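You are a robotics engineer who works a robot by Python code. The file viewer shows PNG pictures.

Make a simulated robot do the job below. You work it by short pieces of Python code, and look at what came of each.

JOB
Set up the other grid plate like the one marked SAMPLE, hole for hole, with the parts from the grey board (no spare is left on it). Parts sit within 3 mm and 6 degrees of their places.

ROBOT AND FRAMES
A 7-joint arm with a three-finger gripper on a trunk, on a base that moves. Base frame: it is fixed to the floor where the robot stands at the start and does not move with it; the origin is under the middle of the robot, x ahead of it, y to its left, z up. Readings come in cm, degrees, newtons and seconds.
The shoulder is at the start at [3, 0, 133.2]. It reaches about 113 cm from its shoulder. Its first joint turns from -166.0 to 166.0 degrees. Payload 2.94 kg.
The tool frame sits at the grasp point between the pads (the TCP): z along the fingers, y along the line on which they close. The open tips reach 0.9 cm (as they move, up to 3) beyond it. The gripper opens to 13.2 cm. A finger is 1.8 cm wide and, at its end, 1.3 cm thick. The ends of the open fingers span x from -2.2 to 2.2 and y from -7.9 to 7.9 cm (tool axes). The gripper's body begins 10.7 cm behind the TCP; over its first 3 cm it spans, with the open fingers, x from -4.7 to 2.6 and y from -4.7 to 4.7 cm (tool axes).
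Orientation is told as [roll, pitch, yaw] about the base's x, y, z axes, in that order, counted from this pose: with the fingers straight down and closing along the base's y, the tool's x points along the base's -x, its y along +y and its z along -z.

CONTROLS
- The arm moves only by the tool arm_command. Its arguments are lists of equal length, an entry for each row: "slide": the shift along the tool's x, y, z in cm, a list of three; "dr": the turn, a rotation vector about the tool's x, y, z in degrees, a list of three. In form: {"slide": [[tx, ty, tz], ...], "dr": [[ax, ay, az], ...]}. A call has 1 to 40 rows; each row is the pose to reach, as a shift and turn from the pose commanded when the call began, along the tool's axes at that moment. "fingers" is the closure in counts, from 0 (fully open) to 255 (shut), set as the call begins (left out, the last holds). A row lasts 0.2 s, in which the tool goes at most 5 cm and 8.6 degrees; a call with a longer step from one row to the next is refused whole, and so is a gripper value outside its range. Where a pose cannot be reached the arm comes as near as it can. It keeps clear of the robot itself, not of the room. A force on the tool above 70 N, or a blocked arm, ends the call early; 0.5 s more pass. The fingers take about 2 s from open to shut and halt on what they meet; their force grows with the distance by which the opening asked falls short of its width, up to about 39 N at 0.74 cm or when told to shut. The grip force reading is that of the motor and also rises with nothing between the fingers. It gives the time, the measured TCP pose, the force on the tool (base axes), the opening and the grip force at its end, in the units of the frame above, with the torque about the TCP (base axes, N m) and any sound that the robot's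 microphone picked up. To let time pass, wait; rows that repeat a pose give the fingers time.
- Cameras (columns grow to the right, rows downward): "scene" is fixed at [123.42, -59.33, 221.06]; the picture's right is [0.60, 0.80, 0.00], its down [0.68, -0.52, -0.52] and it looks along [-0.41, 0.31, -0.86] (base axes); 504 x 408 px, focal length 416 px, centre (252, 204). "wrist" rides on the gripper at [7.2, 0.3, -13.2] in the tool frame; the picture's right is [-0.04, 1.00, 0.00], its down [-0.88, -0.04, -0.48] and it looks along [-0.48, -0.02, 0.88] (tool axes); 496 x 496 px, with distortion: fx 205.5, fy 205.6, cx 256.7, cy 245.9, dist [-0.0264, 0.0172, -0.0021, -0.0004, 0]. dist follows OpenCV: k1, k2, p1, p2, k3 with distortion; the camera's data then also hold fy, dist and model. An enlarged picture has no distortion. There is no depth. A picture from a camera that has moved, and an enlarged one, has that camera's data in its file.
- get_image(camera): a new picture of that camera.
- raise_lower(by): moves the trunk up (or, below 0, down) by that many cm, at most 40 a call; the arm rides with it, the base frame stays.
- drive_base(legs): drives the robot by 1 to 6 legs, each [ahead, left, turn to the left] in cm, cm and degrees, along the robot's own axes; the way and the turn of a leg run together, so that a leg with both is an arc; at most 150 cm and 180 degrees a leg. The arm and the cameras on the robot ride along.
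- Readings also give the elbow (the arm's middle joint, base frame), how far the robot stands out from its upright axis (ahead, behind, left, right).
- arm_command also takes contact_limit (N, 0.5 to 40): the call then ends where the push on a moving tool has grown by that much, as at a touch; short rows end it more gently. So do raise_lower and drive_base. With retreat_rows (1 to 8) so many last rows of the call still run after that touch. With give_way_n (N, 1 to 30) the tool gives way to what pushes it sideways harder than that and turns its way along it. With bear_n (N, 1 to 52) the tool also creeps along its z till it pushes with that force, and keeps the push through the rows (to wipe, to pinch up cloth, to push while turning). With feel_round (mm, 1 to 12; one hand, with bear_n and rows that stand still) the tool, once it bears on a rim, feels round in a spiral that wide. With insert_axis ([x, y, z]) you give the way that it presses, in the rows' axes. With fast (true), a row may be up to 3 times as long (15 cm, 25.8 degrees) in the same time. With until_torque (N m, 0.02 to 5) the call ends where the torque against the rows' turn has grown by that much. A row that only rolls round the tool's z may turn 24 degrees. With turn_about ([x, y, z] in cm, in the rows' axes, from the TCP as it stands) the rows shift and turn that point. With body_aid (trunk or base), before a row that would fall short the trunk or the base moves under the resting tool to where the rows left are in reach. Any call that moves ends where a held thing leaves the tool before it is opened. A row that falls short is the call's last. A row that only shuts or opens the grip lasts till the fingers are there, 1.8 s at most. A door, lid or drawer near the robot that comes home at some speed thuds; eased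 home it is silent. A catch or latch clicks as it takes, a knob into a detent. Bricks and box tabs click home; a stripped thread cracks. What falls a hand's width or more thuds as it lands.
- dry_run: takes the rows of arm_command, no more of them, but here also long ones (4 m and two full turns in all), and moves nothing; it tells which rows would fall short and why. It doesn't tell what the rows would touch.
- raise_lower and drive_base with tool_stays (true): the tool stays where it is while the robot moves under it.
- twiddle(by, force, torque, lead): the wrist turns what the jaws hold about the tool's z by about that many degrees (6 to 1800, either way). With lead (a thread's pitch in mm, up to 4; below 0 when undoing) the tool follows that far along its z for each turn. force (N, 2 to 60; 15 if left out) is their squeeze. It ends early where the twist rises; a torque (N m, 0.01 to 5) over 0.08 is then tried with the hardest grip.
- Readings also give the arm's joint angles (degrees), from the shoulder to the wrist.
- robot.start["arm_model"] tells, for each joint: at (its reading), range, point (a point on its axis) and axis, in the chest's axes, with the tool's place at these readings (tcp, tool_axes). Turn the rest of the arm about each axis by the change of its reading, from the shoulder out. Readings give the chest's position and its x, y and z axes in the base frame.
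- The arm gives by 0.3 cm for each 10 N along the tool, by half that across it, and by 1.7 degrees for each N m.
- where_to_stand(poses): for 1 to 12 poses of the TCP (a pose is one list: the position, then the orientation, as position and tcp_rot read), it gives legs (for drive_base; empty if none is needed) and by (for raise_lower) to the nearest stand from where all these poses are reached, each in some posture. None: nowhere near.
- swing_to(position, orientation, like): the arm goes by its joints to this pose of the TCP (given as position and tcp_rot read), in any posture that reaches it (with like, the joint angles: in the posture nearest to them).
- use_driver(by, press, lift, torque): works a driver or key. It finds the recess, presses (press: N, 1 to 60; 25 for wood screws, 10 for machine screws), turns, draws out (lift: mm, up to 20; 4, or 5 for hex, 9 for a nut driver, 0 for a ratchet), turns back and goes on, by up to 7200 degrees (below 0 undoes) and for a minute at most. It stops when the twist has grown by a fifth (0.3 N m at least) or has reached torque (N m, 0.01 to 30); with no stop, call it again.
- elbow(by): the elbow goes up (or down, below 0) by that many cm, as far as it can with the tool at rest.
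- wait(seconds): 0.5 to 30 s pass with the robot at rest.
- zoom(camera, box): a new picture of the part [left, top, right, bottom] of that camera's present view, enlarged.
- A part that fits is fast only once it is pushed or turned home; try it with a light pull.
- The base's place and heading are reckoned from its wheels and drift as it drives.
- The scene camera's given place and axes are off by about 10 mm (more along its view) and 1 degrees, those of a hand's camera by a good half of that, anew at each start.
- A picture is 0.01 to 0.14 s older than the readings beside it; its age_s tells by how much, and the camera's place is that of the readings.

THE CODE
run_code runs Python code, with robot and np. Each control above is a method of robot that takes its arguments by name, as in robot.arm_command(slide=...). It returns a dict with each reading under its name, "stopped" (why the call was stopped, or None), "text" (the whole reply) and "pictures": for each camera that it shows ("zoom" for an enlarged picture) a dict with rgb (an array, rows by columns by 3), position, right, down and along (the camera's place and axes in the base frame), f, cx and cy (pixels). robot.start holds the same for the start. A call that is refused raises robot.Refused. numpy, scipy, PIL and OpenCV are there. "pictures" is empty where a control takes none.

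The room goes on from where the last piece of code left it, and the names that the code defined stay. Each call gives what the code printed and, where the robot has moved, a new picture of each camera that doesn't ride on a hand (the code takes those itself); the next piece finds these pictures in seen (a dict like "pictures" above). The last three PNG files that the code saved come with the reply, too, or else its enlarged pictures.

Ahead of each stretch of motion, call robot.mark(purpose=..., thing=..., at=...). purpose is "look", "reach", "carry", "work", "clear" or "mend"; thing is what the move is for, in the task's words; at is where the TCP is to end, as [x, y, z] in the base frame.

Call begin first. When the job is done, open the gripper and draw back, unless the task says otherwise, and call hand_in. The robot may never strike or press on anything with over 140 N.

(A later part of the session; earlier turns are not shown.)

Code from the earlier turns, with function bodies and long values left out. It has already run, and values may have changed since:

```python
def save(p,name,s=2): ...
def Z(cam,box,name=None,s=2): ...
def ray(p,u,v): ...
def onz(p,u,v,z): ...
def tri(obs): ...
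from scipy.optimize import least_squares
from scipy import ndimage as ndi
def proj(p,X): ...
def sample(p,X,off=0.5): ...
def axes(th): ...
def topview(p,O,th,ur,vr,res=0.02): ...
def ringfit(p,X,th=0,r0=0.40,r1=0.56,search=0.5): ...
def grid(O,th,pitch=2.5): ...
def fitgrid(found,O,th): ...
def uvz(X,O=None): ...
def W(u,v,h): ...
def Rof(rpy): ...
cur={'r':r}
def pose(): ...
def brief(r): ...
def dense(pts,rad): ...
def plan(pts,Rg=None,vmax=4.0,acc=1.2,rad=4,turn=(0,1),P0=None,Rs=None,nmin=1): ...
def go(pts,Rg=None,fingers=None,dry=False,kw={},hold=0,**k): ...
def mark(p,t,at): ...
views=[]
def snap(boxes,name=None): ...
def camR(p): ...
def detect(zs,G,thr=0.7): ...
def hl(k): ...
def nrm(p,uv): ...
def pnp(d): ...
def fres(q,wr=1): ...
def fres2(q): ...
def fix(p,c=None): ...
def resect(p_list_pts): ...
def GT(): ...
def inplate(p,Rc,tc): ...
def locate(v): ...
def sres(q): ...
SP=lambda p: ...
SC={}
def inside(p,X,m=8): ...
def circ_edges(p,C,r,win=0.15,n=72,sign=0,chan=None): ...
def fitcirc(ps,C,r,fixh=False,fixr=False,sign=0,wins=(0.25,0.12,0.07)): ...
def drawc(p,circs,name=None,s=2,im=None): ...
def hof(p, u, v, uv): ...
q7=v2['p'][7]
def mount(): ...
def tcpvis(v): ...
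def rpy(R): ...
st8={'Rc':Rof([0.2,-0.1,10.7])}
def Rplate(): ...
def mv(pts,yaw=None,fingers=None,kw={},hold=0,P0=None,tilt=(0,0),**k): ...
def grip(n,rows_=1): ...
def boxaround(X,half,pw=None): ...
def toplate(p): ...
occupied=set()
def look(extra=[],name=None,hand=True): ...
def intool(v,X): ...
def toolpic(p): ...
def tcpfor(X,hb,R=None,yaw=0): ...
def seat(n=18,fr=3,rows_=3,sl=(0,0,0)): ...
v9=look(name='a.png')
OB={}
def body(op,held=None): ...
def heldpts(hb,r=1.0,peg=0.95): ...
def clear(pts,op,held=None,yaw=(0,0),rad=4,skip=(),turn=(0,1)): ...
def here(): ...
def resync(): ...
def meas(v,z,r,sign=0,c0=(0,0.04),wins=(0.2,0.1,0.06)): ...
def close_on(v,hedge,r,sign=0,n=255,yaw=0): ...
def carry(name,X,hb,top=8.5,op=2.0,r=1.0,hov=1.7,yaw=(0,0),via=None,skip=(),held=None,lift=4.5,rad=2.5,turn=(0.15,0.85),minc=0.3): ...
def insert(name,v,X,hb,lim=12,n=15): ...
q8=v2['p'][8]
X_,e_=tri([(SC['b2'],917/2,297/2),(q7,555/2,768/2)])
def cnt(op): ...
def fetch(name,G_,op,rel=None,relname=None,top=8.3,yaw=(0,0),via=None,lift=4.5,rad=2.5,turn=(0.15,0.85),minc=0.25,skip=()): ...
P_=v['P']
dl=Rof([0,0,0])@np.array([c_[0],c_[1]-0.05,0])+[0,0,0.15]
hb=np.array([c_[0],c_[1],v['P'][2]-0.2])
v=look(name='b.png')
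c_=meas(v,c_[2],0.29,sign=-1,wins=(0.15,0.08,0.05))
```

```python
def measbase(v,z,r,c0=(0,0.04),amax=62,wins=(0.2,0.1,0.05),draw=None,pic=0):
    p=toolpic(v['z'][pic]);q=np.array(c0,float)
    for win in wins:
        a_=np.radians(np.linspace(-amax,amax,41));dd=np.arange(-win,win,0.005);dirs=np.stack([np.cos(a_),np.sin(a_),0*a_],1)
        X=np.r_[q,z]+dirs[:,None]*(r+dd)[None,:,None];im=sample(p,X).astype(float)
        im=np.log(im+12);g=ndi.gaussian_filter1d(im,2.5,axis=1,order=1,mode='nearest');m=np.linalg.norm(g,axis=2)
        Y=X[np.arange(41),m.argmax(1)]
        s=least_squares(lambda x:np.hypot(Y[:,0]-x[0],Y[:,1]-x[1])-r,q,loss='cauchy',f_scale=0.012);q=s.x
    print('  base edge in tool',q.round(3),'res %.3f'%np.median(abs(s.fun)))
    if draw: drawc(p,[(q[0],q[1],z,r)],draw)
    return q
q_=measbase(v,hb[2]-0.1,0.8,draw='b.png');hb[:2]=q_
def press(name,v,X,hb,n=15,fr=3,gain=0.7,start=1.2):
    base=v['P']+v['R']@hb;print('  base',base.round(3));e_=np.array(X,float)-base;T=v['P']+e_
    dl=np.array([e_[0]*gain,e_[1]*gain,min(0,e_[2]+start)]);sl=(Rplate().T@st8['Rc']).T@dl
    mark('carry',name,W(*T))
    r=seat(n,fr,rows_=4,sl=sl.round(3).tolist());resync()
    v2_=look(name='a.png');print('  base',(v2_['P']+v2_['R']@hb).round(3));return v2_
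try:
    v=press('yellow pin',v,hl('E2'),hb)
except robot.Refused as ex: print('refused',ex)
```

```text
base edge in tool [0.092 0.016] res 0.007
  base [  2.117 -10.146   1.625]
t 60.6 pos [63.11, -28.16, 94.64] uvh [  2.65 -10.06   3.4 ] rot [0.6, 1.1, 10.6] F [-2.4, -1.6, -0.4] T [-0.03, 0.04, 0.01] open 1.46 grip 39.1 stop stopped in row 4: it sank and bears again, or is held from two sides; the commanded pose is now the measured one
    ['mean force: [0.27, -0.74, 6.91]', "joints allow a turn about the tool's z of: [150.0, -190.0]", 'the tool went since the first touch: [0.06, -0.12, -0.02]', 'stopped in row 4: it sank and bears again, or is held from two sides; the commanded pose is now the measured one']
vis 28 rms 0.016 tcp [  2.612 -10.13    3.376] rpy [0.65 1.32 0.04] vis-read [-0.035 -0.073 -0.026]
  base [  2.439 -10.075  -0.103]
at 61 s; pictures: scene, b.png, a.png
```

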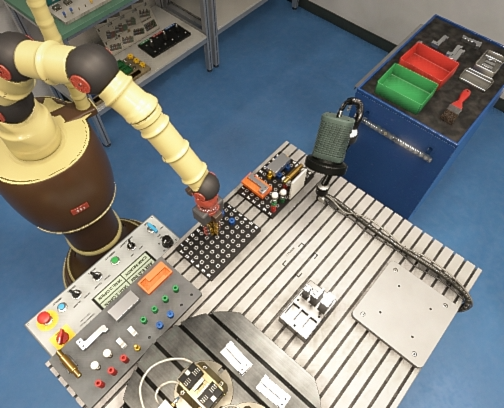

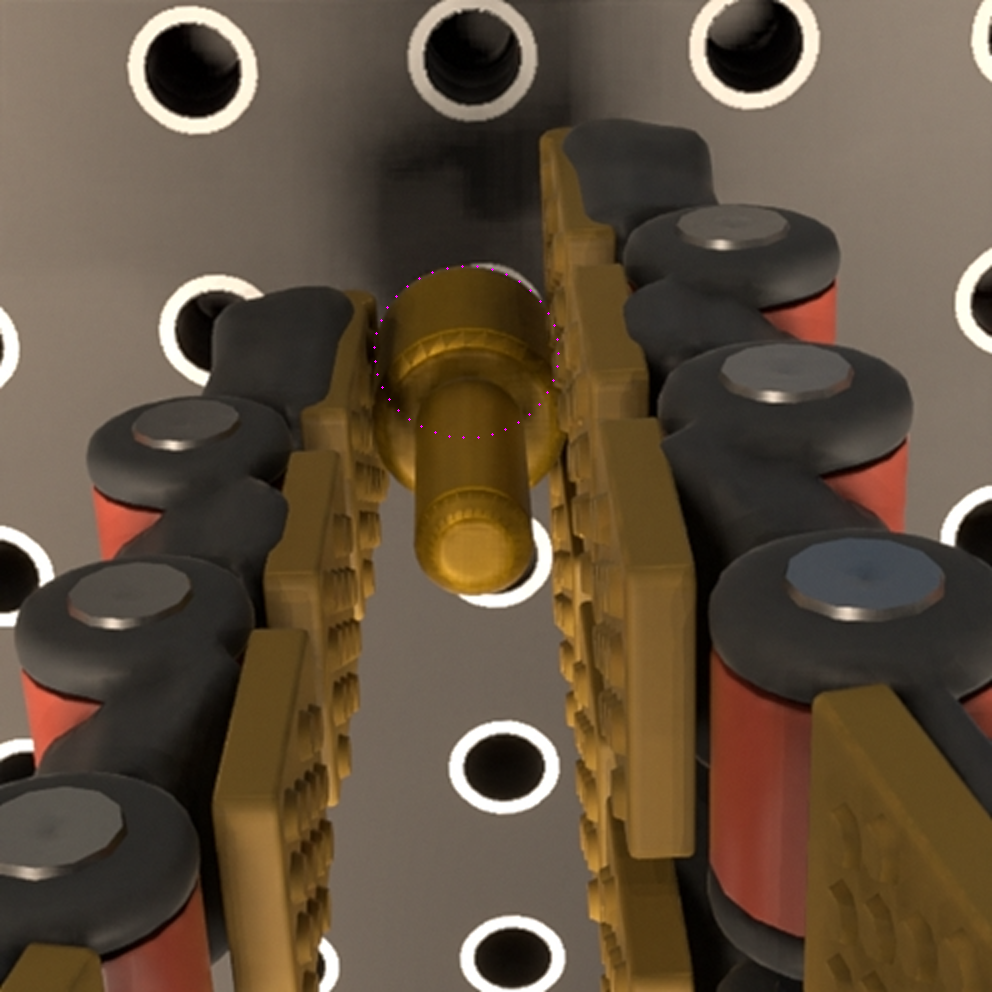

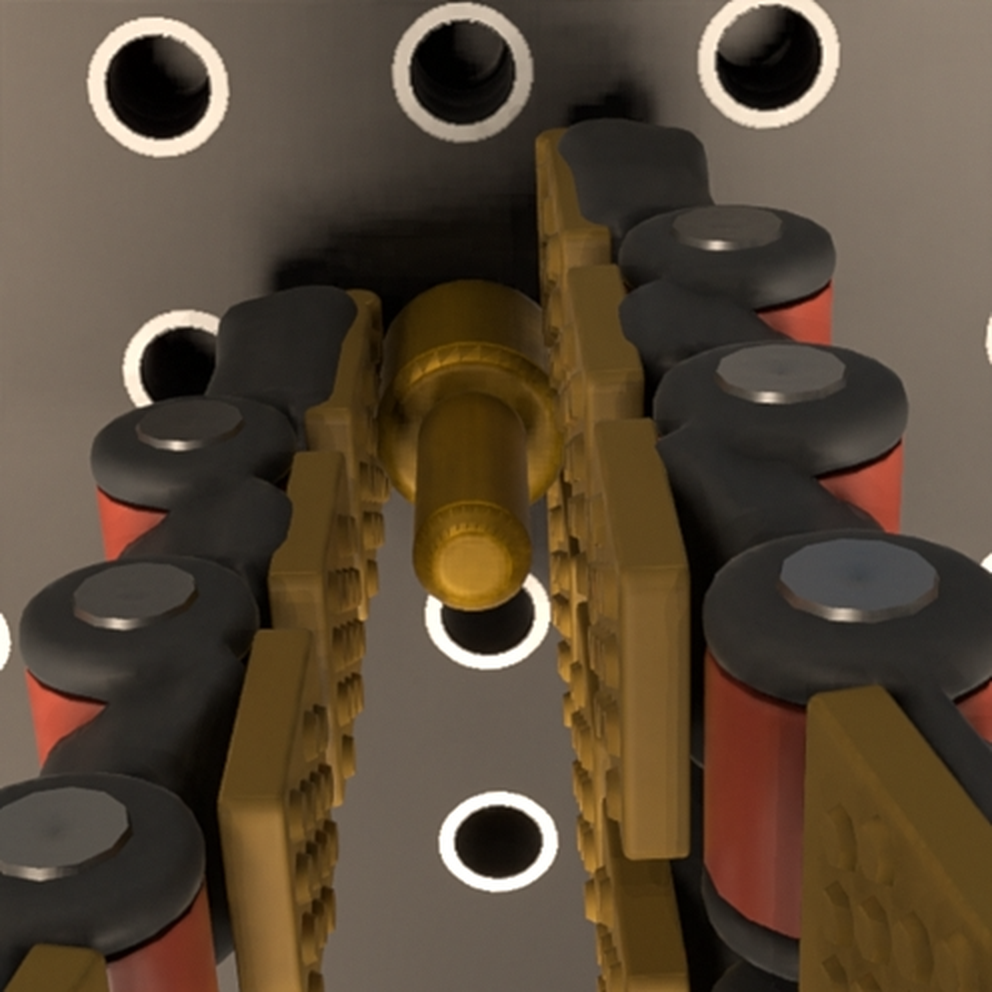

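```python
def placed(k,r,top,pin=None):
    u_,v_,_=hl(k);OB[k]=(u_,v_,r,r,top,1);occupied.add(k)
    if pin: OB[k+'p']=(u_,v_,pin[0],pin[0],pin[1],1)
placed('E2',.8,1.5,(.45,3.7))
def insert(name,v,X,hb,lim=12,n=15,gain=0.75,fr=3,peg=0.9):
    base=v['P']+v['R']@hb;print('  base',base.round(3));e_=np.array(X,float)-base;e_[:2]*=gain;T=v['P']+e_
    mark('carry',name,W(*T))
    r=mv([T+[0,0,min(peg+0.3,v['P'][2]-T[2]-0.1)],T+[0,0,-0.6]],P0=v['P'],kw=dict(contact_limit=lim),vmax=0.35,rad=0.2)
    hh=uvz(r['position'])[2]-T[2];print('  above seat %.2f'%hh)
    if hh>0.3:
        mark('work',name,W(*T));r=seat(n,fr);resync();print('  above seat %.2f'%(uvz(r['position'])[2]-T[2]))
    v2_=look(name='a.png');print('  base',(v2_['P']+v2_['R']@hb).round(3));return v2_
def close2(v,r,n=255,hz=None):
    P_=v['P'];q=measbase(v,P_[2]-0.3,r,wins=(0.3,0.1,0.05))
    dl=Rof([0,0,0])@np.array([q[0]-0.02,q[1]-0.04,0])*0.8
    if hz is not None and abs(hz-P_[2])>0.15: dl[2]=(hz-P_[2])*0.7
    assert np.linalg.norm(dl[:2])<0.4
    if np.linalg.norm(dl)>0.08: return mv([P_+dl],fingers=n,P0=P_,hold=4)
    return grip(n)
def peg_job(name,key,uv,r,hz,X,op,relname,rel=None,top=8.5,ftop=8.3,hov=1.6):
    fetch(name,[uv[0]+0.03,uv[1]-0.04,hz],op,rel=op if rel is None else rel,relname=relname,top=ftop)
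    v=look();close2(v,r,hz=hz)
    assert abs(cur['r']['opening']-2*r)<0.25
    v=look();z=v['P'][2]-0.2;q=measbase(v,z-0.1,r);hb=np.array([q[0],q[1],z])
    for k in(key,key+'p'):OB.pop(k,None)
    carry(name,X,hb,op=2*r,r=r,top=top,hov=hov)
    v=look();q2=measbase(v,z-0.1,r,c0=q,wins=(0.08,0.05),draw='b.png');hb[:2]=q2
    return insert(name,v,X,hb),hb
v,hb=peg_job('blue pin','b2',(13.056,-38.9),1.0,3.65,hl('D1'),2.9,'yellow pin',rel=2.9)
```

```text
clearance [(0.41, 'b2'), (0.53, 'E2'), (0.61, 'b3'), (0.65, 'b3p')]
t 61.7 pos [63.16, -28.16, 94.66] uvh [  2.7  -10.07   3.42] rot [0.9, 0.5, 10.6] F [-0.1, 0.5, -0.1] T [0.0, 0.0, 0.0] open 2.9 grip 0.1 stop None
    ['mean force: [-0.97, -0.2, -0.02]', "joints allow a turn about the tool's z of: [150.0, -190.0]"]
t 64.6 pos [78.68, -54.73, 94.96] uvh [ 13.11 -39.02   3.72] rot [0.3, -0.2, 10.6] F [-0.7, -0.7, 0.2] T [0.02, -0.01, -0.02] open 2.9 grip 0.0 stop None
    ["joints allow a turn about the tool's z of: [170.0, -160.0]"]
no grid in view
  base edge in tool [ 0.033 -0.016] res 0.004
t 65.8 pos [78.64, -54.55, 94.79] uvh [ 13.1  -38.84   3.55] rot [-0.2, -0.5, 10.6] F [-0.6, 0.2, 0.1] T [0.0, 0.01, -0.01] open 1.94 grip 38.3 stop None
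    ['mean force: [0.34, -0.11, -0.05]', "joints allow a turn about the tool's z of: [170.0, -160.0]"]
no grid in view
  base edge in tool [0.067 0.044] res 0.010
  clearance [(0.71, 'E2p'), (0.79, 'b3'), (0.89, 'E2'), (1.2, 'b3p')]
t 69.0 pos [60.26, -26.16, 96.07] uvh [ 0.21 -7.57  4.83] rot [0.2, -0.5, 10.6] F [0.3, 0.4, -0.1] T [-0.02, -0.01, -0.01] open 1.94 grip 38.7 stop None
    ["joints allow a turn about the tool's z of: [140.0, -190.0]"]
vis 19 rms 0.003 tcp [ 0.018 -7.584  4.833] rpy [ 0.24 -0.34  0.11] vis-read [-0.192 -0.014  0.001]
  base edge in tool [0.063 0.023] res 0.005
  base [-0.026 -7.548  1.481]
t 70.7 pos [60.11, -26.27, 95.34] uvh [ 0.04 -7.65  4.1 ] rot [0.4, -0.4, 10.6] F [-2.0, 3.7, -0.9] T [0.19, 0.07, -0.01] open 1.94 grip 38.7 stop stopped in row 6: the force on the tool changed by as much as was asked; the commanded pose now lies on the row's line, as far along as the tool got
    ["joints allow a turn about the tool's z of: [140.0, -190.0]", "stopped in row 6: the force on the tool changed by as much as was asked; the commanded pose now lies on the row's line, as far along as the tool got"]
  above seat 0.75
t 88.4 pos [60.02, -26.22, 94.58] uvh [-0.04 -7.59  3.34] rot [0.2, -0.3, 11.5] F [-0.3, 0.2, 2.9] T [0.04, 0.02, -0.03] open 1.94 grip 38.7 stop None
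    ['mean force: [-0.68, 0.7, 6.84]', "joints allow a turn about the tool's z of: [140.0, -190.0]", 'the tool went since the first touch: [-0.04, -0.02, -0.02]']
  above seat -0.01
vis 16 rms 0.007 tcp [ 0.046 -7.592  3.41 ] rpy [0.33 0.02 0.94] vis-read [ 0.083 -0.007  0.067]
  base [-0.019 -7.552  0.057]
at 88 s; pictures: scene, b.png, a.png
```

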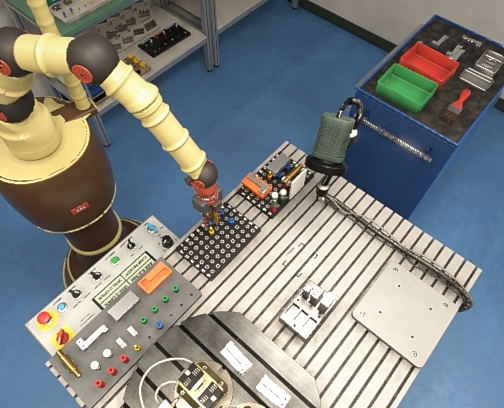

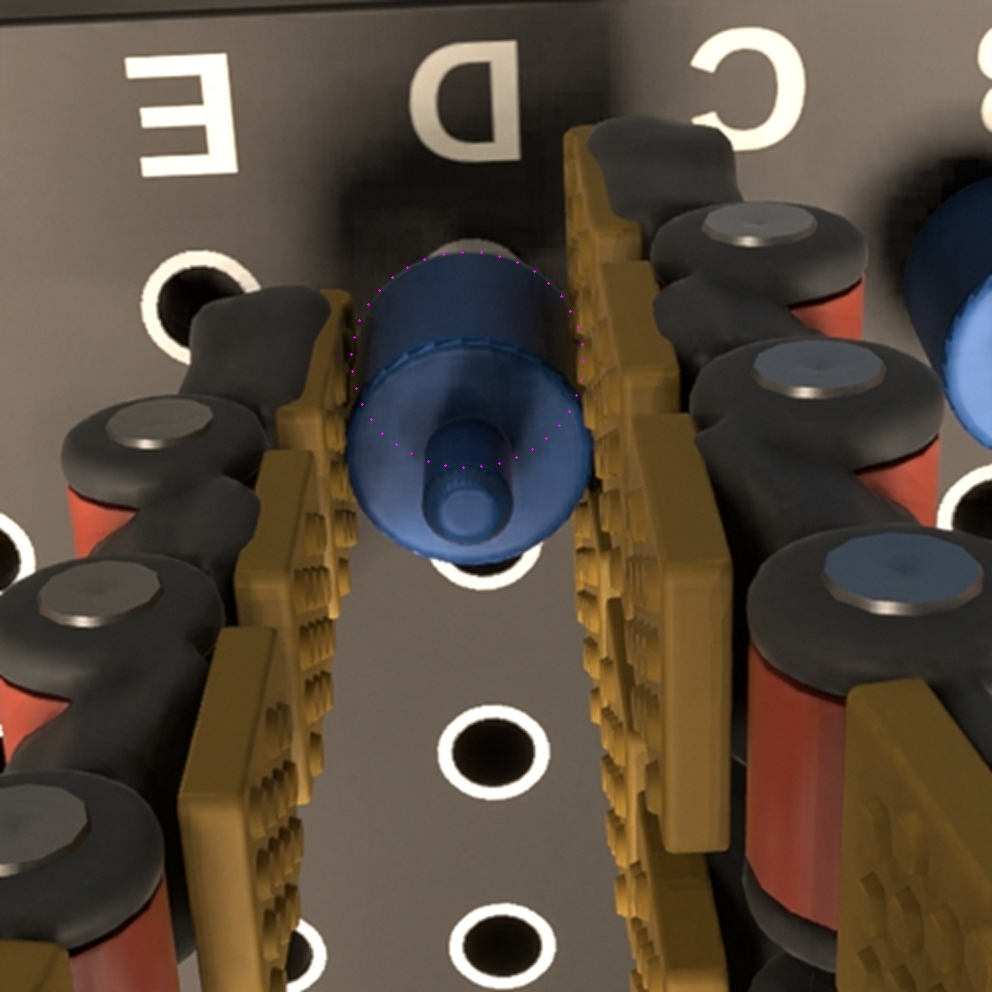

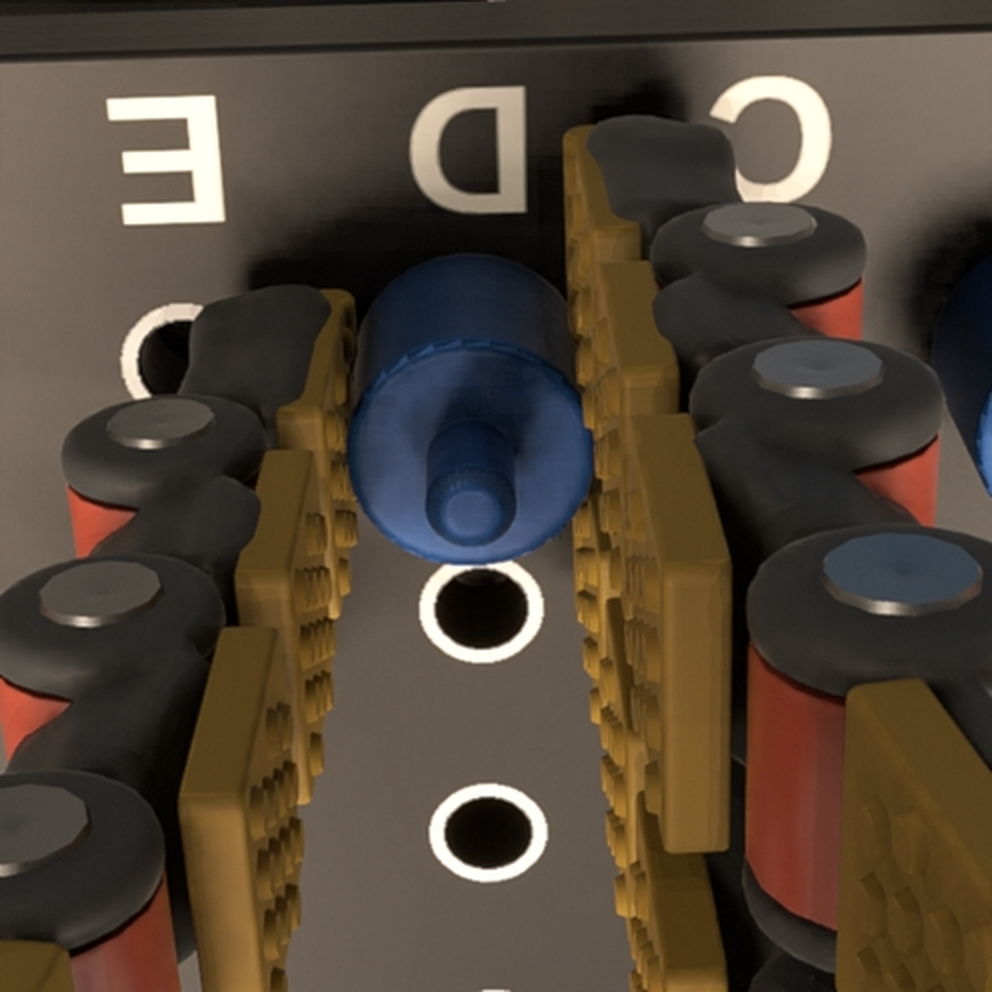

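```python
placed('D1',1,2,(.36,3))
def insert(name,v,X,hb,n=15,gain=0.8,fr=3,peg=0.9,nrows=7,auto=True):
    base=v['P']+v['R']@hb;print('  base',base.round(3));e_=np.array(X,float)-base;T=v['P']+e_
    dl=np.array([e_[0]*gain,e_[1]*gain,0]);sl=((Rplate().T@st8['Rc']).T@dl).round(3).tolist()
    mark('carry',name,W(*T))
    r=robot.arm_command(slide=[sl]*nrows,dr=[[0,0,0]]*nrows,bear_n=n);cur['r']=r;brief(r)
    v2_=look(name='a.png');b_=v2_['P']+v2_['R']@hb;print('  base',b_.round(3))
    if b_[2]-X[2]>peg-0.25 and auto:
        mark('work',name,W(*T));r=seat(n,fr);resync()
        v2_=look(name='a.png');print('  base',(v2_['P']+v2_['R']@hb).round(3))
    return v2_
v,hb=peg_job('blue pin','b3',(13.056,-43.3),1.0,3.65,hl('D3'),2.9,'blue pin',rel=2.9)
```

```text
clearance [(0.36, 'D1'), (0.41, 'b3'), (0.75, 'E2'), (0.96, 'B1')]
t 89.4 pos [59.97, -26.15, 94.49] uvh [-0.07 -7.51  3.25] rot [0.1, -0.4, 11.7] F [-0.1, -0.1, 0.0] T [-0.01, 0.0, 0.0] open 2.83 grip 0.0 stop None
    ['mean force: [0.61, 0.02, 1.23]', "joints allow a turn about the tool's z of: [140.0, -190.0]"]
t 92.8 pos [79.48, -58.62, 94.68] uvh [ 13.19 -42.99   3.44] rot [0.3, 0.0, 10.6] F [-0.7, -0.6, -0.2] T [0.01, -0.03, 0.0] open 2.83 grip 0.1 stop None
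    ["joints allow a turn about the tool's z of: [180.0, -160.0]"]
no grid in view
  base edge in tool [ 0.084 -0.188] res 0.005
t 93.9 pos [79.35, -58.83, 95.0] uvh [ 13.02 -43.17   3.76] rot [0.2, 0.1, 10.6] F [-0.1, 0.0, 0.2] T [0.01, -0.03, -0.02] open 1.9 grip 30.3 stop None
    ['mean force: [-0.1, -0.26, 0.13]', "joints allow a turn about the tool's z of: [180.0, -160.0]"]
no grid in view
  base edge in tool [-0.023  0.035] res 0.009
  clearance [(1.05, 'E2'), (1.14, 'E2p'), (1.47, 'g2'), (1.52, 'g0')]
t 97.4 pos [65.03, -25.38, 96.39] uvh [ 5.04 -7.67  5.15] rot [0.3, 0.0, 10.6] F [-0.5, -0.5, -0.6] T [0.01, 0.02, 0.04] open 1.9 grip 38.3 stop None
    ["joints allow a turn about the tool's z of: [150.0, -190.0]"]
vis 24 rms 0.009 tcp [ 5.052 -7.769  5.075] rpy [0.19 0.05 0.03] vis-read [ 0.01  -0.096 -0.078]
  base edge in tool [-0.02   0.061] res 0.009
  base [ 5.069 -7.697  1.513]
t 98.9 pos [64.95, -25.26, 94.57] uvh [ 4.99 -7.54  3.33] rot [0.3, 0.1, 10.6] F [-3.1, -2.0, 15.9] T [0.03, 0.09, -0.01] open 1.9 grip 39.1 stop None
    ['mean force: [-0.65, 0.5, 7.54]', "joints allow a turn about the tool's z of: [150.0, -190.0]"]
vis 46 rms 0.016 tcp [ 4.969 -7.58   3.453] rpy [0.25 0.06 0.03] vis-read [-0.016 -0.039  0.121]
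  base [ 4.985 -7.503 -0.109]
at 99 s; pictures: scene, b.png, a.png
```

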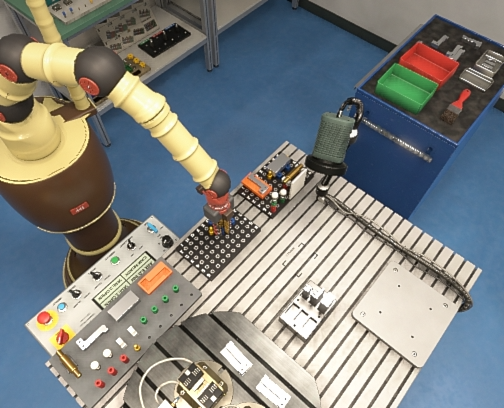

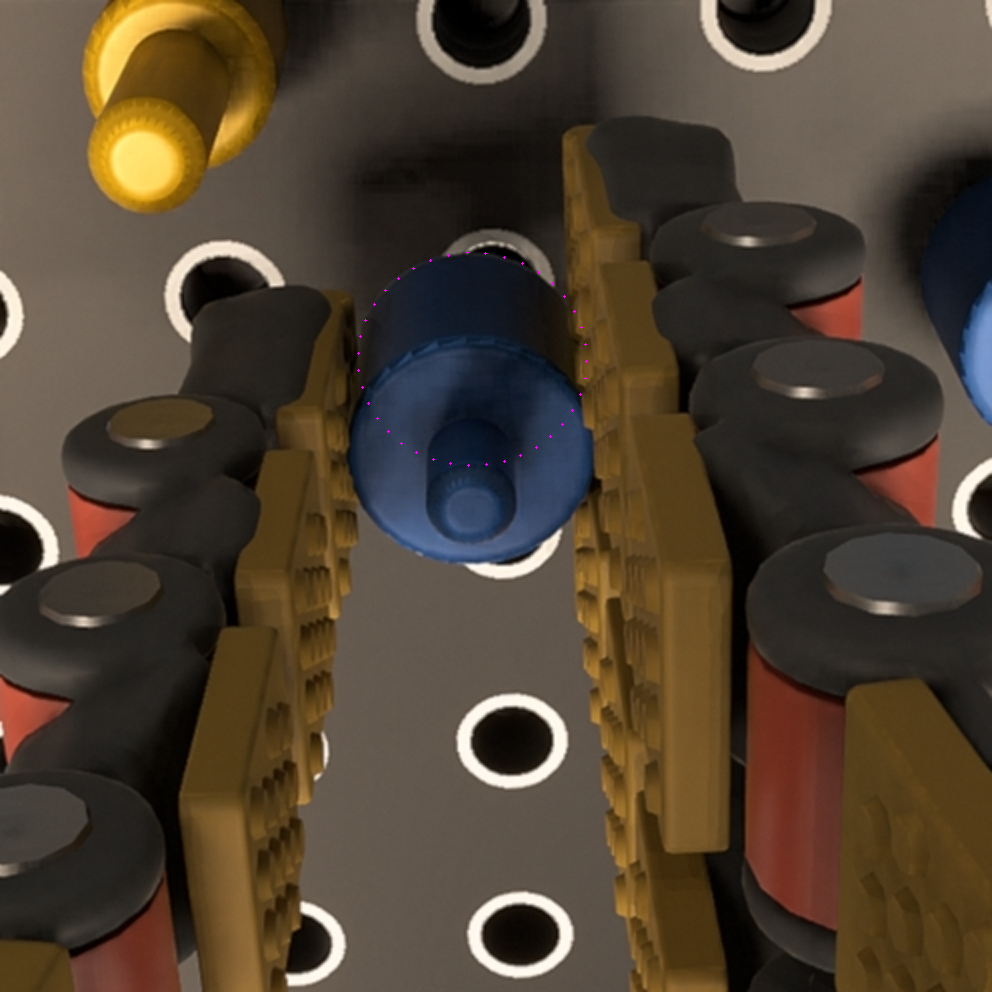

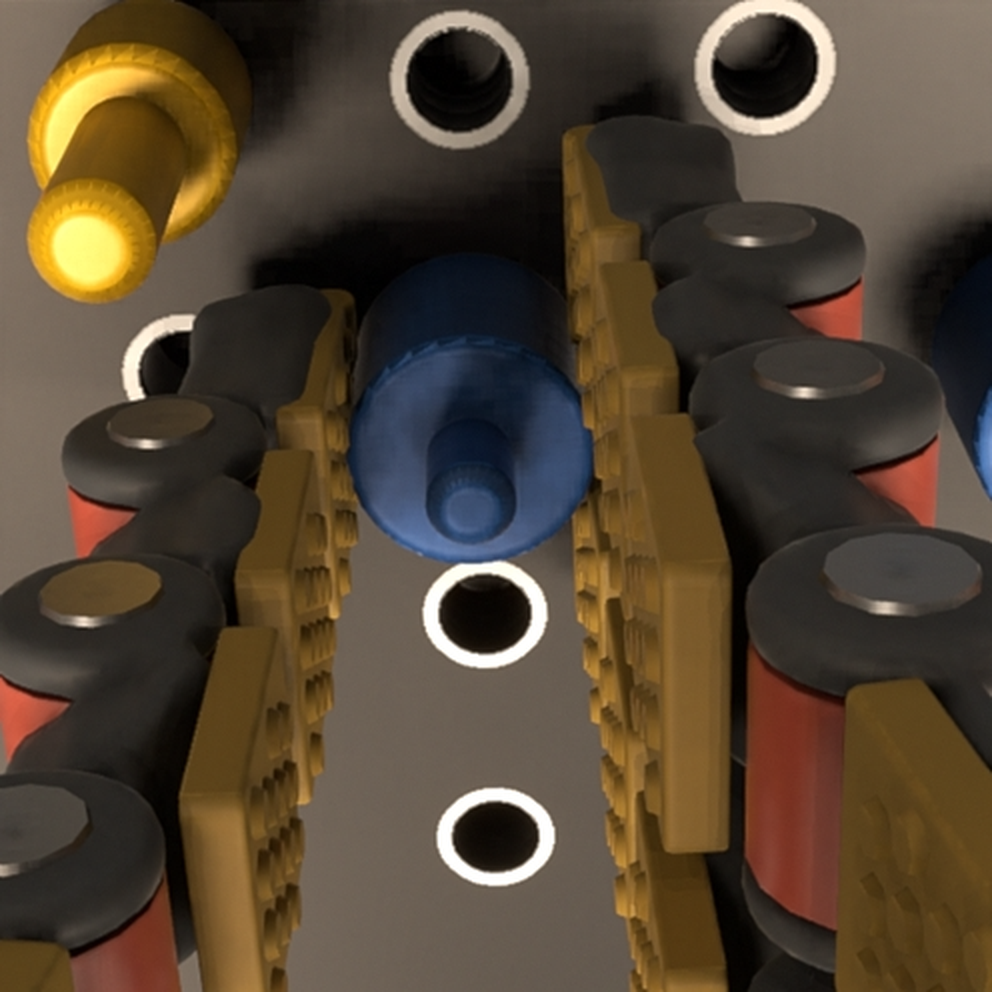

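```python
placed('D3',1,2,(.36,3))
def release(name,op):
    F=cur['r']['contact_force'];up=max(0,F[2])*0.03
    mark('clear',name,np.array(cur['r']['position']))
    r=robot.arm_command(slide=[[0,0,-round(up,3)]],dr=[[0,0,0]],fingers=cnt(op));cur['r']=r;brief(r)
    return look(name='c.png')
def fetch(name,G_,op,rel=None,relname=None,top=8.3,yaw=(0,0),via=None,lift=4.5,rad=2.5,turn=(0.15,0.85),minc=0.25,skip=()):
    G_=np.array(G_,float)
    if rel is not None: release(relname,rel)
    P_=here()
    path=[np.array([P_[0],P_[1],max(top,P_[2]+lift)])]+(via or [])+[np.array([G_[0],G_[1],max(top,G_[2]+3)]),G_]
    c_=clear([P_]+path,op,yaw=yaw,rad=rad,turn=turn,skip=skip);print('  clearance',c_);assert c_[0][0]>minc
    mark('reach',name,W(*G_));mv(path,yaw=yaw[1],P0=P_,rad=rad,turn=turn,fingers=None if rel==op else cnt(op))
v,hb=peg_job('yellow pin','y1',(13.056,-52.1),0.8,3.6,hl('A2'),2.9,'blue pin',rel=2.9,ftop=8.8,top=9)
```

```text
t 99.9 pos [64.9, -25.35, 94.35] uvh [ 4.92 -7.62  3.11] rot [-0.2, -0.2, 10.5] F [-0.5, 0.1, -0.3] T [-0.01, 0.01, 0.05] open 2.86 grip 0.1 stop None
    ["joints allow a turn about the tool's z of: [150.0, -190.0]"]
vis 27 rms 0.011 tcp [ 4.967 -7.641  3.207] rpy [-0.16 -0.12  0.04] vis-read [ 0.047 -0.02   0.094]
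  clearance [(0.11, 'r0'), (0.31, 'D3'), (0.61, 'y1'), (0.73, 'v0')]
Traceback (most recent call last):
  File "code36", line 15, in <module>
    v,hb=peg_job('yellow pin','y1',(13.056,-52.1),0.8,3.6,hl('A2'),2.9,'blue pin',rel=2.9,ftop=8.8,top=9)
         ~~~~~~~^^^^^^^^^^^^^^^^^^^^^^^^^^^^^^^^^^^^^^^^^^^^^^^^^^^^^^^^^^^^^^^^^^^^^^^^^^^^^^^^^^^^^^^^^
  File "code34", line 22, in peg_job
    fetch(name,[uv[0]+0.03,uv[1]-0.04,hz],op,rel=op if rel is None else rel,relname=relname,top=ftop)
    ~~~~~^^^^^^^^^^^^^^^^^^^^^^^^^^^^^^^^^^^^^^^^^^^^^^^^^^^^^^^^^^^^^^^^^^^^^^^^^^^^^^^^^^^^^^^^^^^^
  File "code36", line 13, in fetch
    c_=clear([P_]+path,op,yaw=yaw,rad=rad,turn=turn,skip=skip);print('  clearance',c_);assert c_[0][0]>minc
                                                                                              ^^^^^^^^^^^^^
AssertionError
at 100 s; pictures: scene, c.png
```

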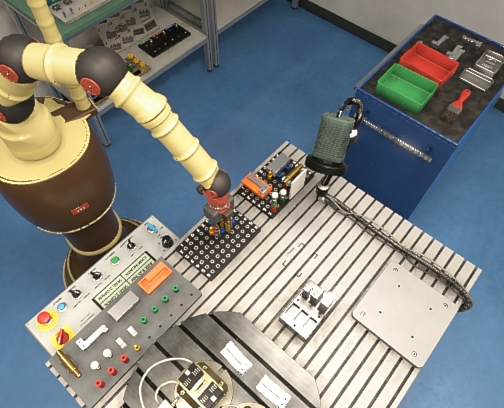

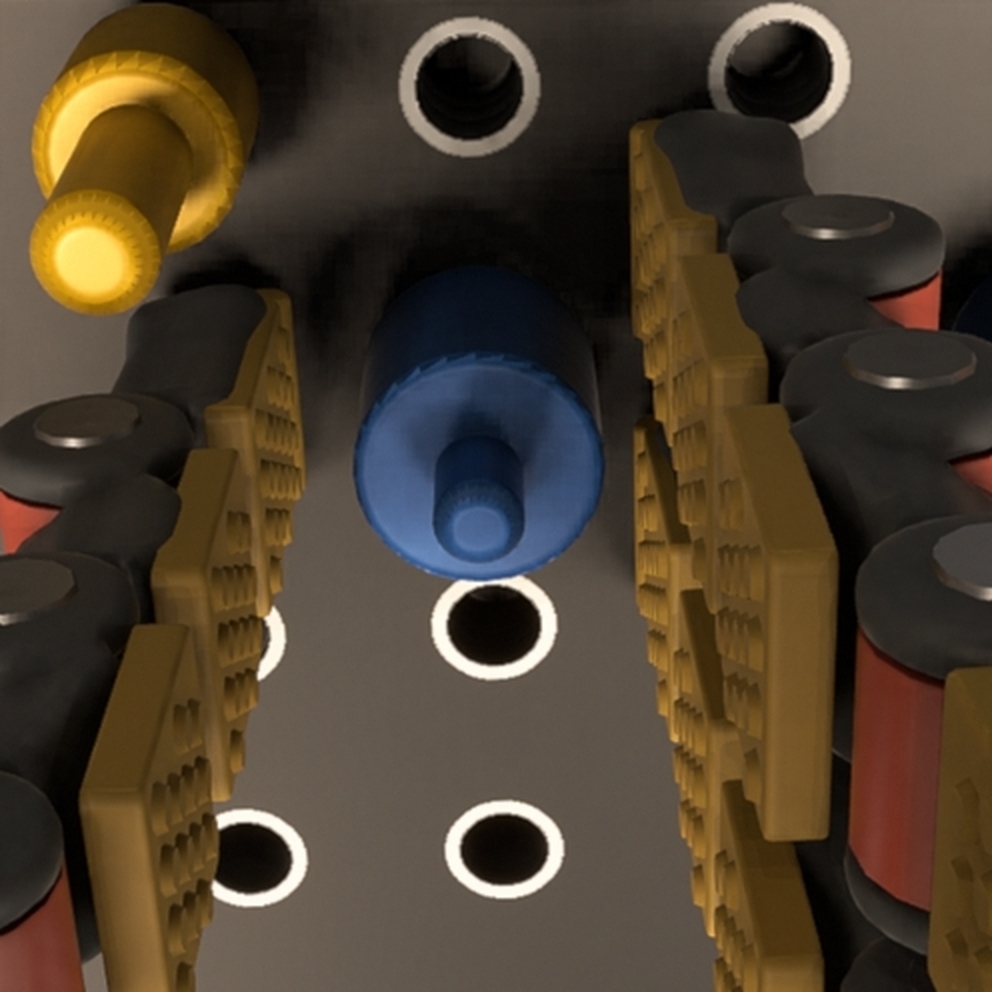

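```python
tp=toolpic(views[-1]['z'][0])
def onx(p,u,v,x):
    d=ray(p,u/2,v/2);return (p['position']+d*(x-p['position'][0])/d[0]).round(2)
print('tip outer',onx(tp,800,130,2.1),'k1',onx(tp,838,215,2.25),onx(tp,944,240,2.15),'k2',onx(tp,910,357,2.25),'single k1',onx(tp,87,417,0.95),onx(tp,210,410,0.9))
tp=toolpic(v9['z'][0]);print('closed 1.94: k1',onx(tp,866,245,2.15),'k2',onx(tp,944,400,2.15),'k3',onx(tp,903,570,2.25),'single k1',onx(tp,62,455,0.85))
def release(name,op):
    F=cur['r']['contact_force'];up=max(0,F[2])*0.042
    mark('clear',name,np.array(cur['r']['position']))
    r=robot.arm_command(slide=[[0,0,-round(up,3)]],dr=[[0,0,0]],fingers=cnt(op));cur['r']=r;brief(r)
    return look(name='c.png')
def peg_job(name,key,uv,r,hz,X,op,relname,rel=None,top=8.5,ftop=8.3,hov=1.6,auto=True):
    fetch(name,[uv[0]+0.03,uv[1]-0.04,hz],op,rel=rel,relname=relname,top=ftop)
    v=look(name='a.png');close2(v,r,hz=hz)
    assert abs(cur['r']['opening']-2*r)<0.25
    v=look();z=v['P'][2]-0.2;q=measbase(v,z-0.08,r);hb=np.array([q[0],q[1],z]);st8['hb']=hb
    for k in(key,key+'p'):OB.pop(k,None)
    carry(name,X,hb,op=2*r,r=r,top=top,hov=hov)
    v=look();q2=measbase(v,z-0.08,r,c0=q,wins=(0.08,0.05),draw='b.png');hb[:2]=q2
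    return insert(name,v,X,hb,auto=auto),hb
fetch('red spacer',[13.086,-56.54,5.2],2.9,top=9)
v=look(name='a.png');q=measbase(v,v['P'][2]-0.27,0.9,wins=(0.3,0.1,0.05),draw='a.png');c_=meas(v,v['P'][2]-4.2,0.83,sign=-1)
```

```text
tip outer [2.1  2.79 2.88] k1 [2.25 2.74 0.37] [2.15 3.43 0.04] k2 [ 2.25  2.8  -2.24] single k1 [ 0.95 -2.73  0.37] [ 0.9  -1.84  0.52]
closed 1.94: k1 [2.15 2.88 0.01] k2 [ 2.15  2.94 -2.67] k3 [ 2.25  2.32 -4.95] single k1 [ 0.85 -2.86 -0.07]
  clearance [(0.17, 'r1'), (0.31, 'D3'), (0.51, 'r0'), (0.73, 'v1')]
Traceback (most recent call last):
  File "code37", line 21, in <module>
    fetch('red spacer',[13.086,-56.54,5.2],2.9,top=9)
    ~~~~~^^^^^^^^^^^^^^^^^^^^^^^^^^^^^^^^^^^^^^^^^^^^
  File "code36", line 13, in fetch
    c_=clear([P_]+path,op,yaw=yaw,rad=rad,turn=turn,skip=skip);print('  clearance',c_);assert c_[0][0]>minc
                                                                                              ^^^^^^^^^^^^^
AssertionError
at 100 s; pictures: none, as the robot has not moved
```

```python
def body(op,held=None):
    pts=[]
    for x0,x1,sg_ in ((-.95,.95,-1),(-2.25,2.25,1)):
        for x in np.linspace(x0,x1,int((x1-x0)/0.3)+1):
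            for z,th_ in ((2.97,1.35),(2.1,1.35),(1.15,1.35),(0.95,1.72),(0.7,1.95),(0.37,2.03),(-1,2.0),(-2.24,2.1),(-4.5,2.3),(-7,3.0)):
                for y in np.linspace(0,th_,5): pts.append((x,sg_*(op/2+y),z))
    if held is not None: pts+=list(held)
    return np.array(pts)
for i in range(3): OB[f'r{i}']=(13.056,-56.5-4.4*i,.9,.9,4.2,1)
fetch('red spacer',[13.086,-56.52,5.45],2.7,top=9,minc=0.2)
v=look(name='a.png');q=measbase(v,v['P'][2]-0.27,0.9,wins=(0.3,0.1,0.05),draw='a.png');c_=meas(v,v['P'][2]-4.2,0.83,sign=-1)
```

```text
clearance [(0.21, 'D3'), (0.41, 'r0'), (0.51, 'r1'), (0.69, 'v1')]
t 104.5 pos [82.03, -71.93, 96.84] uvh [ 13.26 -56.54   5.6 ] rot [-0.1, -0.1, 10.6] F [1.0, 0.7, 1.1] T [-0.01, 0.02, -0.01] open 2.64 grip 0.0 stop None
    ["joints allow a turn about the tool's z of: [190.0, -150.0]"]
no grid in view
  base edge in tool [0.06  0.107] res 0.005
  in tool [0.07  0.101 1.402 0.83 ] res 0.000
at 105 s; pictures: scene, a.png
```

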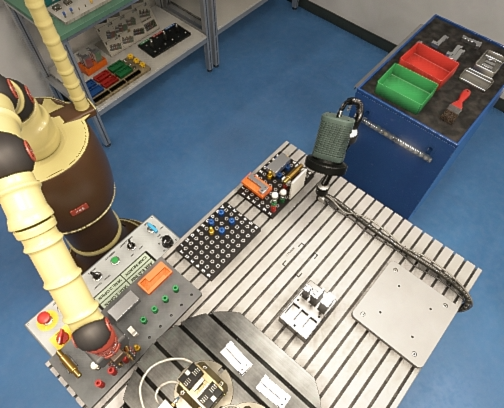

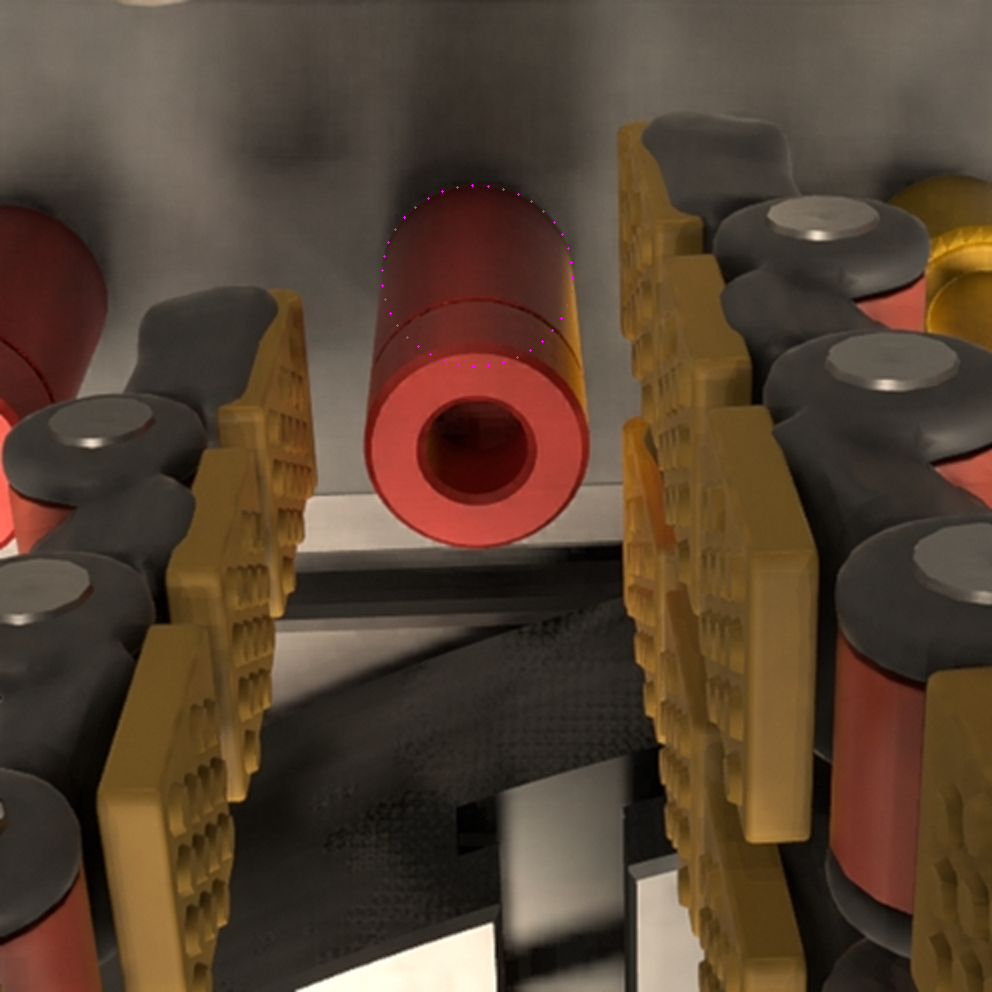

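```python
def finish_job(name,key,r,X,v,hz=None,top=8.5,hov=1.6,auto=True,lift=4.5,via=None):
    close2(v,r,hz=hz)
    assert abs(cur['r']['opening']-2*r)<0.25
    v=look();z=v['P'][2]-0.2;q=measbase(v,z-0.08,r);hb=np.array([q[0],q[1],z]);st8['hb']=hb
    for k in(key,key+'p'):OB.pop(k,None)
    carry(name,X,hb,op=2*r,r=r,top=top,hov=hov,lift=lift,via=via)
    v=look();q2=measbase(v,z-0.08,r,c0=q,wins=(0.12,0.05),draw='b.png');hb[:2]=q2
    return insert(name,v,X,hb,auto=auto),hb
v,hb=finish_job('red spacer','r0',0.9,hl('B5'),v,hz=5.45,top=11.8)
```

```text
base edge in tool [0.069 0.107] res 0.004
t 105.6 pos [81.97, -71.83, 96.73] uvh [ 13.22 -56.43   5.49] rot [0.0, -0.2, 10.8] F [0.2, 0.6, -0.2] T [0.02, 0.03, 0.01] open 1.7 grip 33.7 stop None
    ['mean force: [-0.14, -0.2, -0.2]', "joints allow a turn about the tool's z of: [190.0, -150.0]"]
no grid in view
  base edge in tool [0.151 0.018] res 0.005
  clearance [(0.83, 'v1'), (0.93, 'r1'), (1.37, 'y1p'), (1.53, 'y1')]
t 110.6 pos [69.06, -19.38, 98.1] uvh [10.1  -2.51  6.86] rot [0.0, -0.2, 10.8] F [0.1, 1.1, -0.1] T [-0.03, -0.01, 0.02] open 1.7 grip 38.8 stop None
    ["joints allow a turn about the tool's z of: [140.0, -190.0]"]
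vis 33 rms 0.007 tcp [10.029 -2.49   6.829] rpy [-0.14  0.03  0.11] vis-read [-0.07   0.02  -0.034]
  base edge in tool [0.148 0.021] res 0.005
  base [ 9.877 -2.482  1.536]
t 112.2 pos [69.23, -19.41, 96.58] uvh [10.26 -2.57  5.34] rot [0.0, 0.1, 10.7] F [-4.4, -1.9, 17.2] T [-0.02, 0.2, -0.01] open 1.7 grip 39.2 stop None
    ['mean force: [-1.99, -0.52, 9.46]', "joints allow a turn about the tool's z of: [140.0, -190.0]"]
vis 48 rms 0.015 tcp [10.185 -2.542  5.354] rpy [-0.    0.18  0.1 ] vis-read [-0.075  0.028  0.012]
  base [10.02  -2.522  0.062]
at 112 s; pictures: scene, b.png, a.png
```

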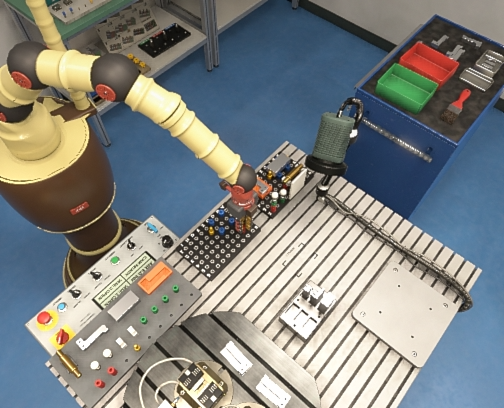

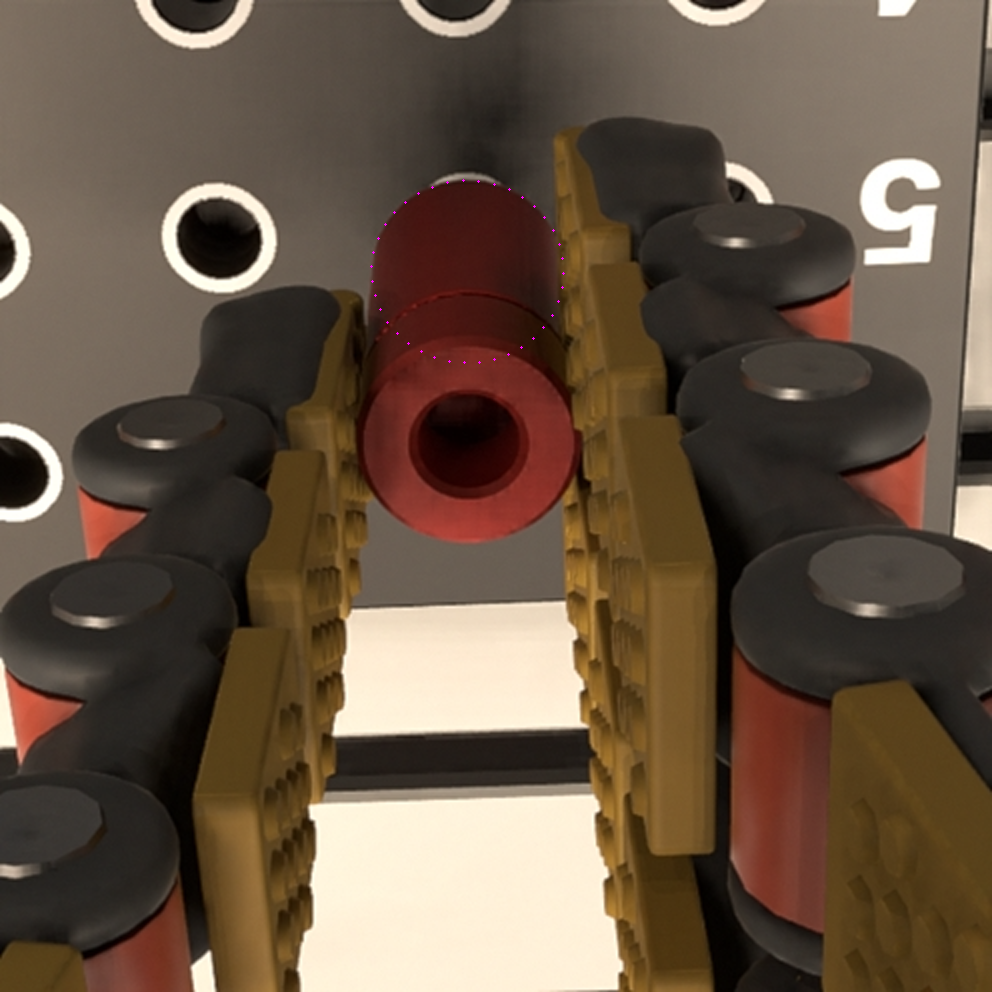

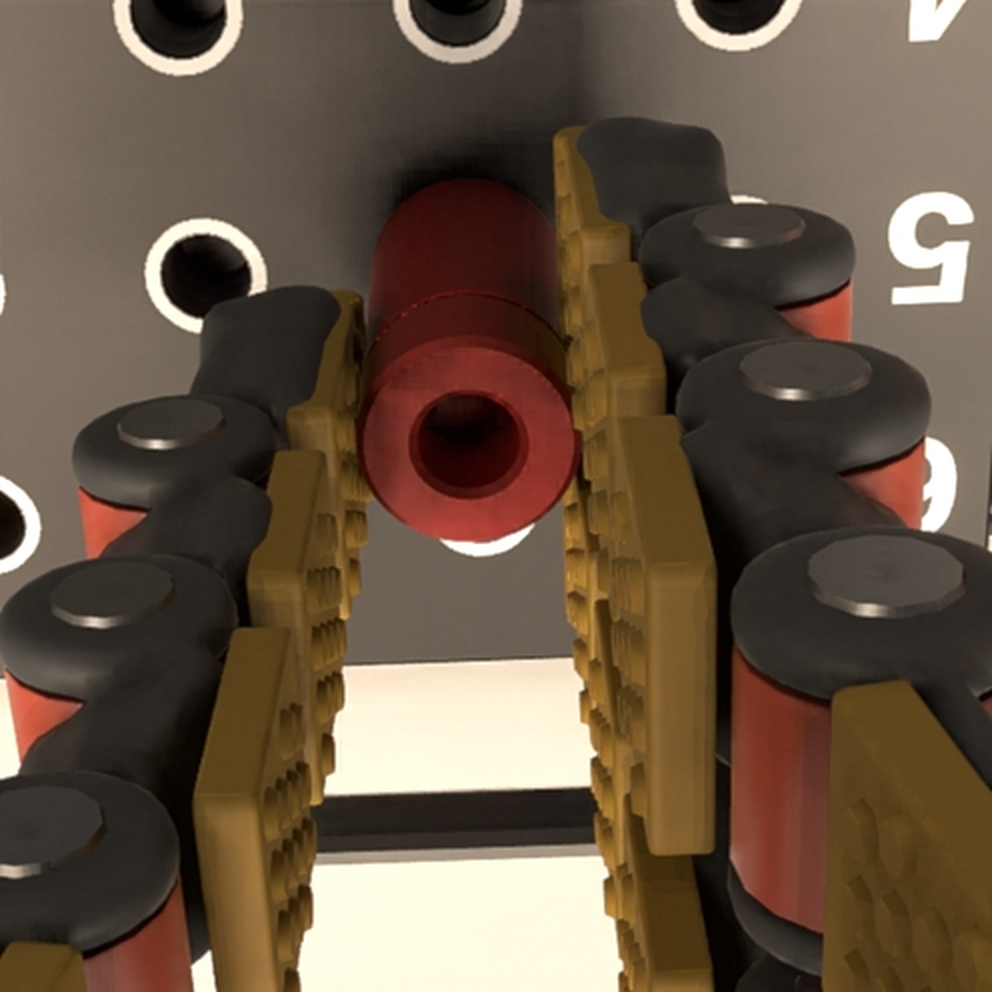

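```python
placed('B5',.9,4)
v,hb=peg_job('yellow pin','y1',(13.056,-52.1),0.8,3.6,hl('A2'),2.9,'red spacer',rel=2.9,ftop=8.8,top=9.3)
```

```text
t 113.2 pos [69.09, -19.49, 96.36] uvh [10.11 -2.62  5.12] rot [0.0, -0.3, 10.7] F [-0.4, 0.4, 0.2] T [-0.01, -0.05, 0.01] open 2.89 grip 0.1 stop None
    ["joints allow a turn about the tool's z of: [140.0, -190.0]"]
vis 48 rms 0.014 tcp [10.098 -2.68   5.252] rpy [-0.04 -0.13  0.09] vis-read [-0.01  -0.056  0.13 ]
  clearance [(0.37, 'B5'), (0.62, 'y1'), (0.68, 'v0'), (0.88, 'disc')]
t 117.8 pos [81.13, -67.59, 94.83] uvh [ 13.17 -52.11   3.59] rot [0.0, -0.2, 10.6] F [-0.5, -0.4, -0.3] T [0.03, 0.0, 0.02] open 2.89 grip 0.1 stop None
    ["joints allow a turn about the tool's z of: [190.0, -150.0]"]
no grid in view
  base edge in tool [0.128 0.067] res 0.005
t 119.8 pos [80.94, -67.58, 94.87] uvh [ 12.99 -52.07   3.63] rot [-0.1, -0.2, 10.6] F [0.6, 0.5, -0.1] T [0.02, -0.04, -0.02] open 1.46 grip 38.6 stop None
    ['mean force: [0.72, 0.12, 0.23]', "joints allow a turn about the tool's z of: [190.0, -150.0]"]
no grid in view
  base edge in tool [-0.016  0.062] res 0.005
  clearance [(0.58, 'v0'), (0.59, 'B1'), (0.62, 'B3'), (1.01, 'disc')]
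t 124.8 pos [61.19, -18.43, 96.33] uvh [ 2.53 -0.14  5.09] rot [-0.1, -0.2, 10.6] F [-0.2, -0.1, 0.4] T [-0.01, 0.05, 0.0] open 1.46 grip 39.0 stop None
    ["joints allow a turn about the tool's z of: [140.0, -200.0]"]
vis 37 rms 0.011 tcp [ 2.501 -0.026  5.085] rpy [-0.07 -0.05  0.08] vis-read [-0.033  0.114 -0.007]
  base edge in tool [-0.01   0.081] res 0.009
  base [2.513 0.051 1.653]
t 126.4 pos [61.12, -18.5, 94.63] uvh [ 2.45 -0.2   3.39] rot [-0.1, -0.2, 10.6] F [-4.0, -2.0, 16.3] T [-0.05, 0.1, 0.02] open 1.45 grip 39.0 stop None
    ['mean force: [-2.03, -0.76, 9.66]', "joints allow a turn about the tool's z of: [140.0, -200.0]"]
vis 32 rms 0.007 tcp [ 2.487 -0.085  3.454] rpy [-0.04 -0.06  0.08] vis-read [0.034 0.111 0.061]
  base [ 2.5   -0.006  0.021]
at 126 s; pictures: scene, c.png, b.png, a.png
```

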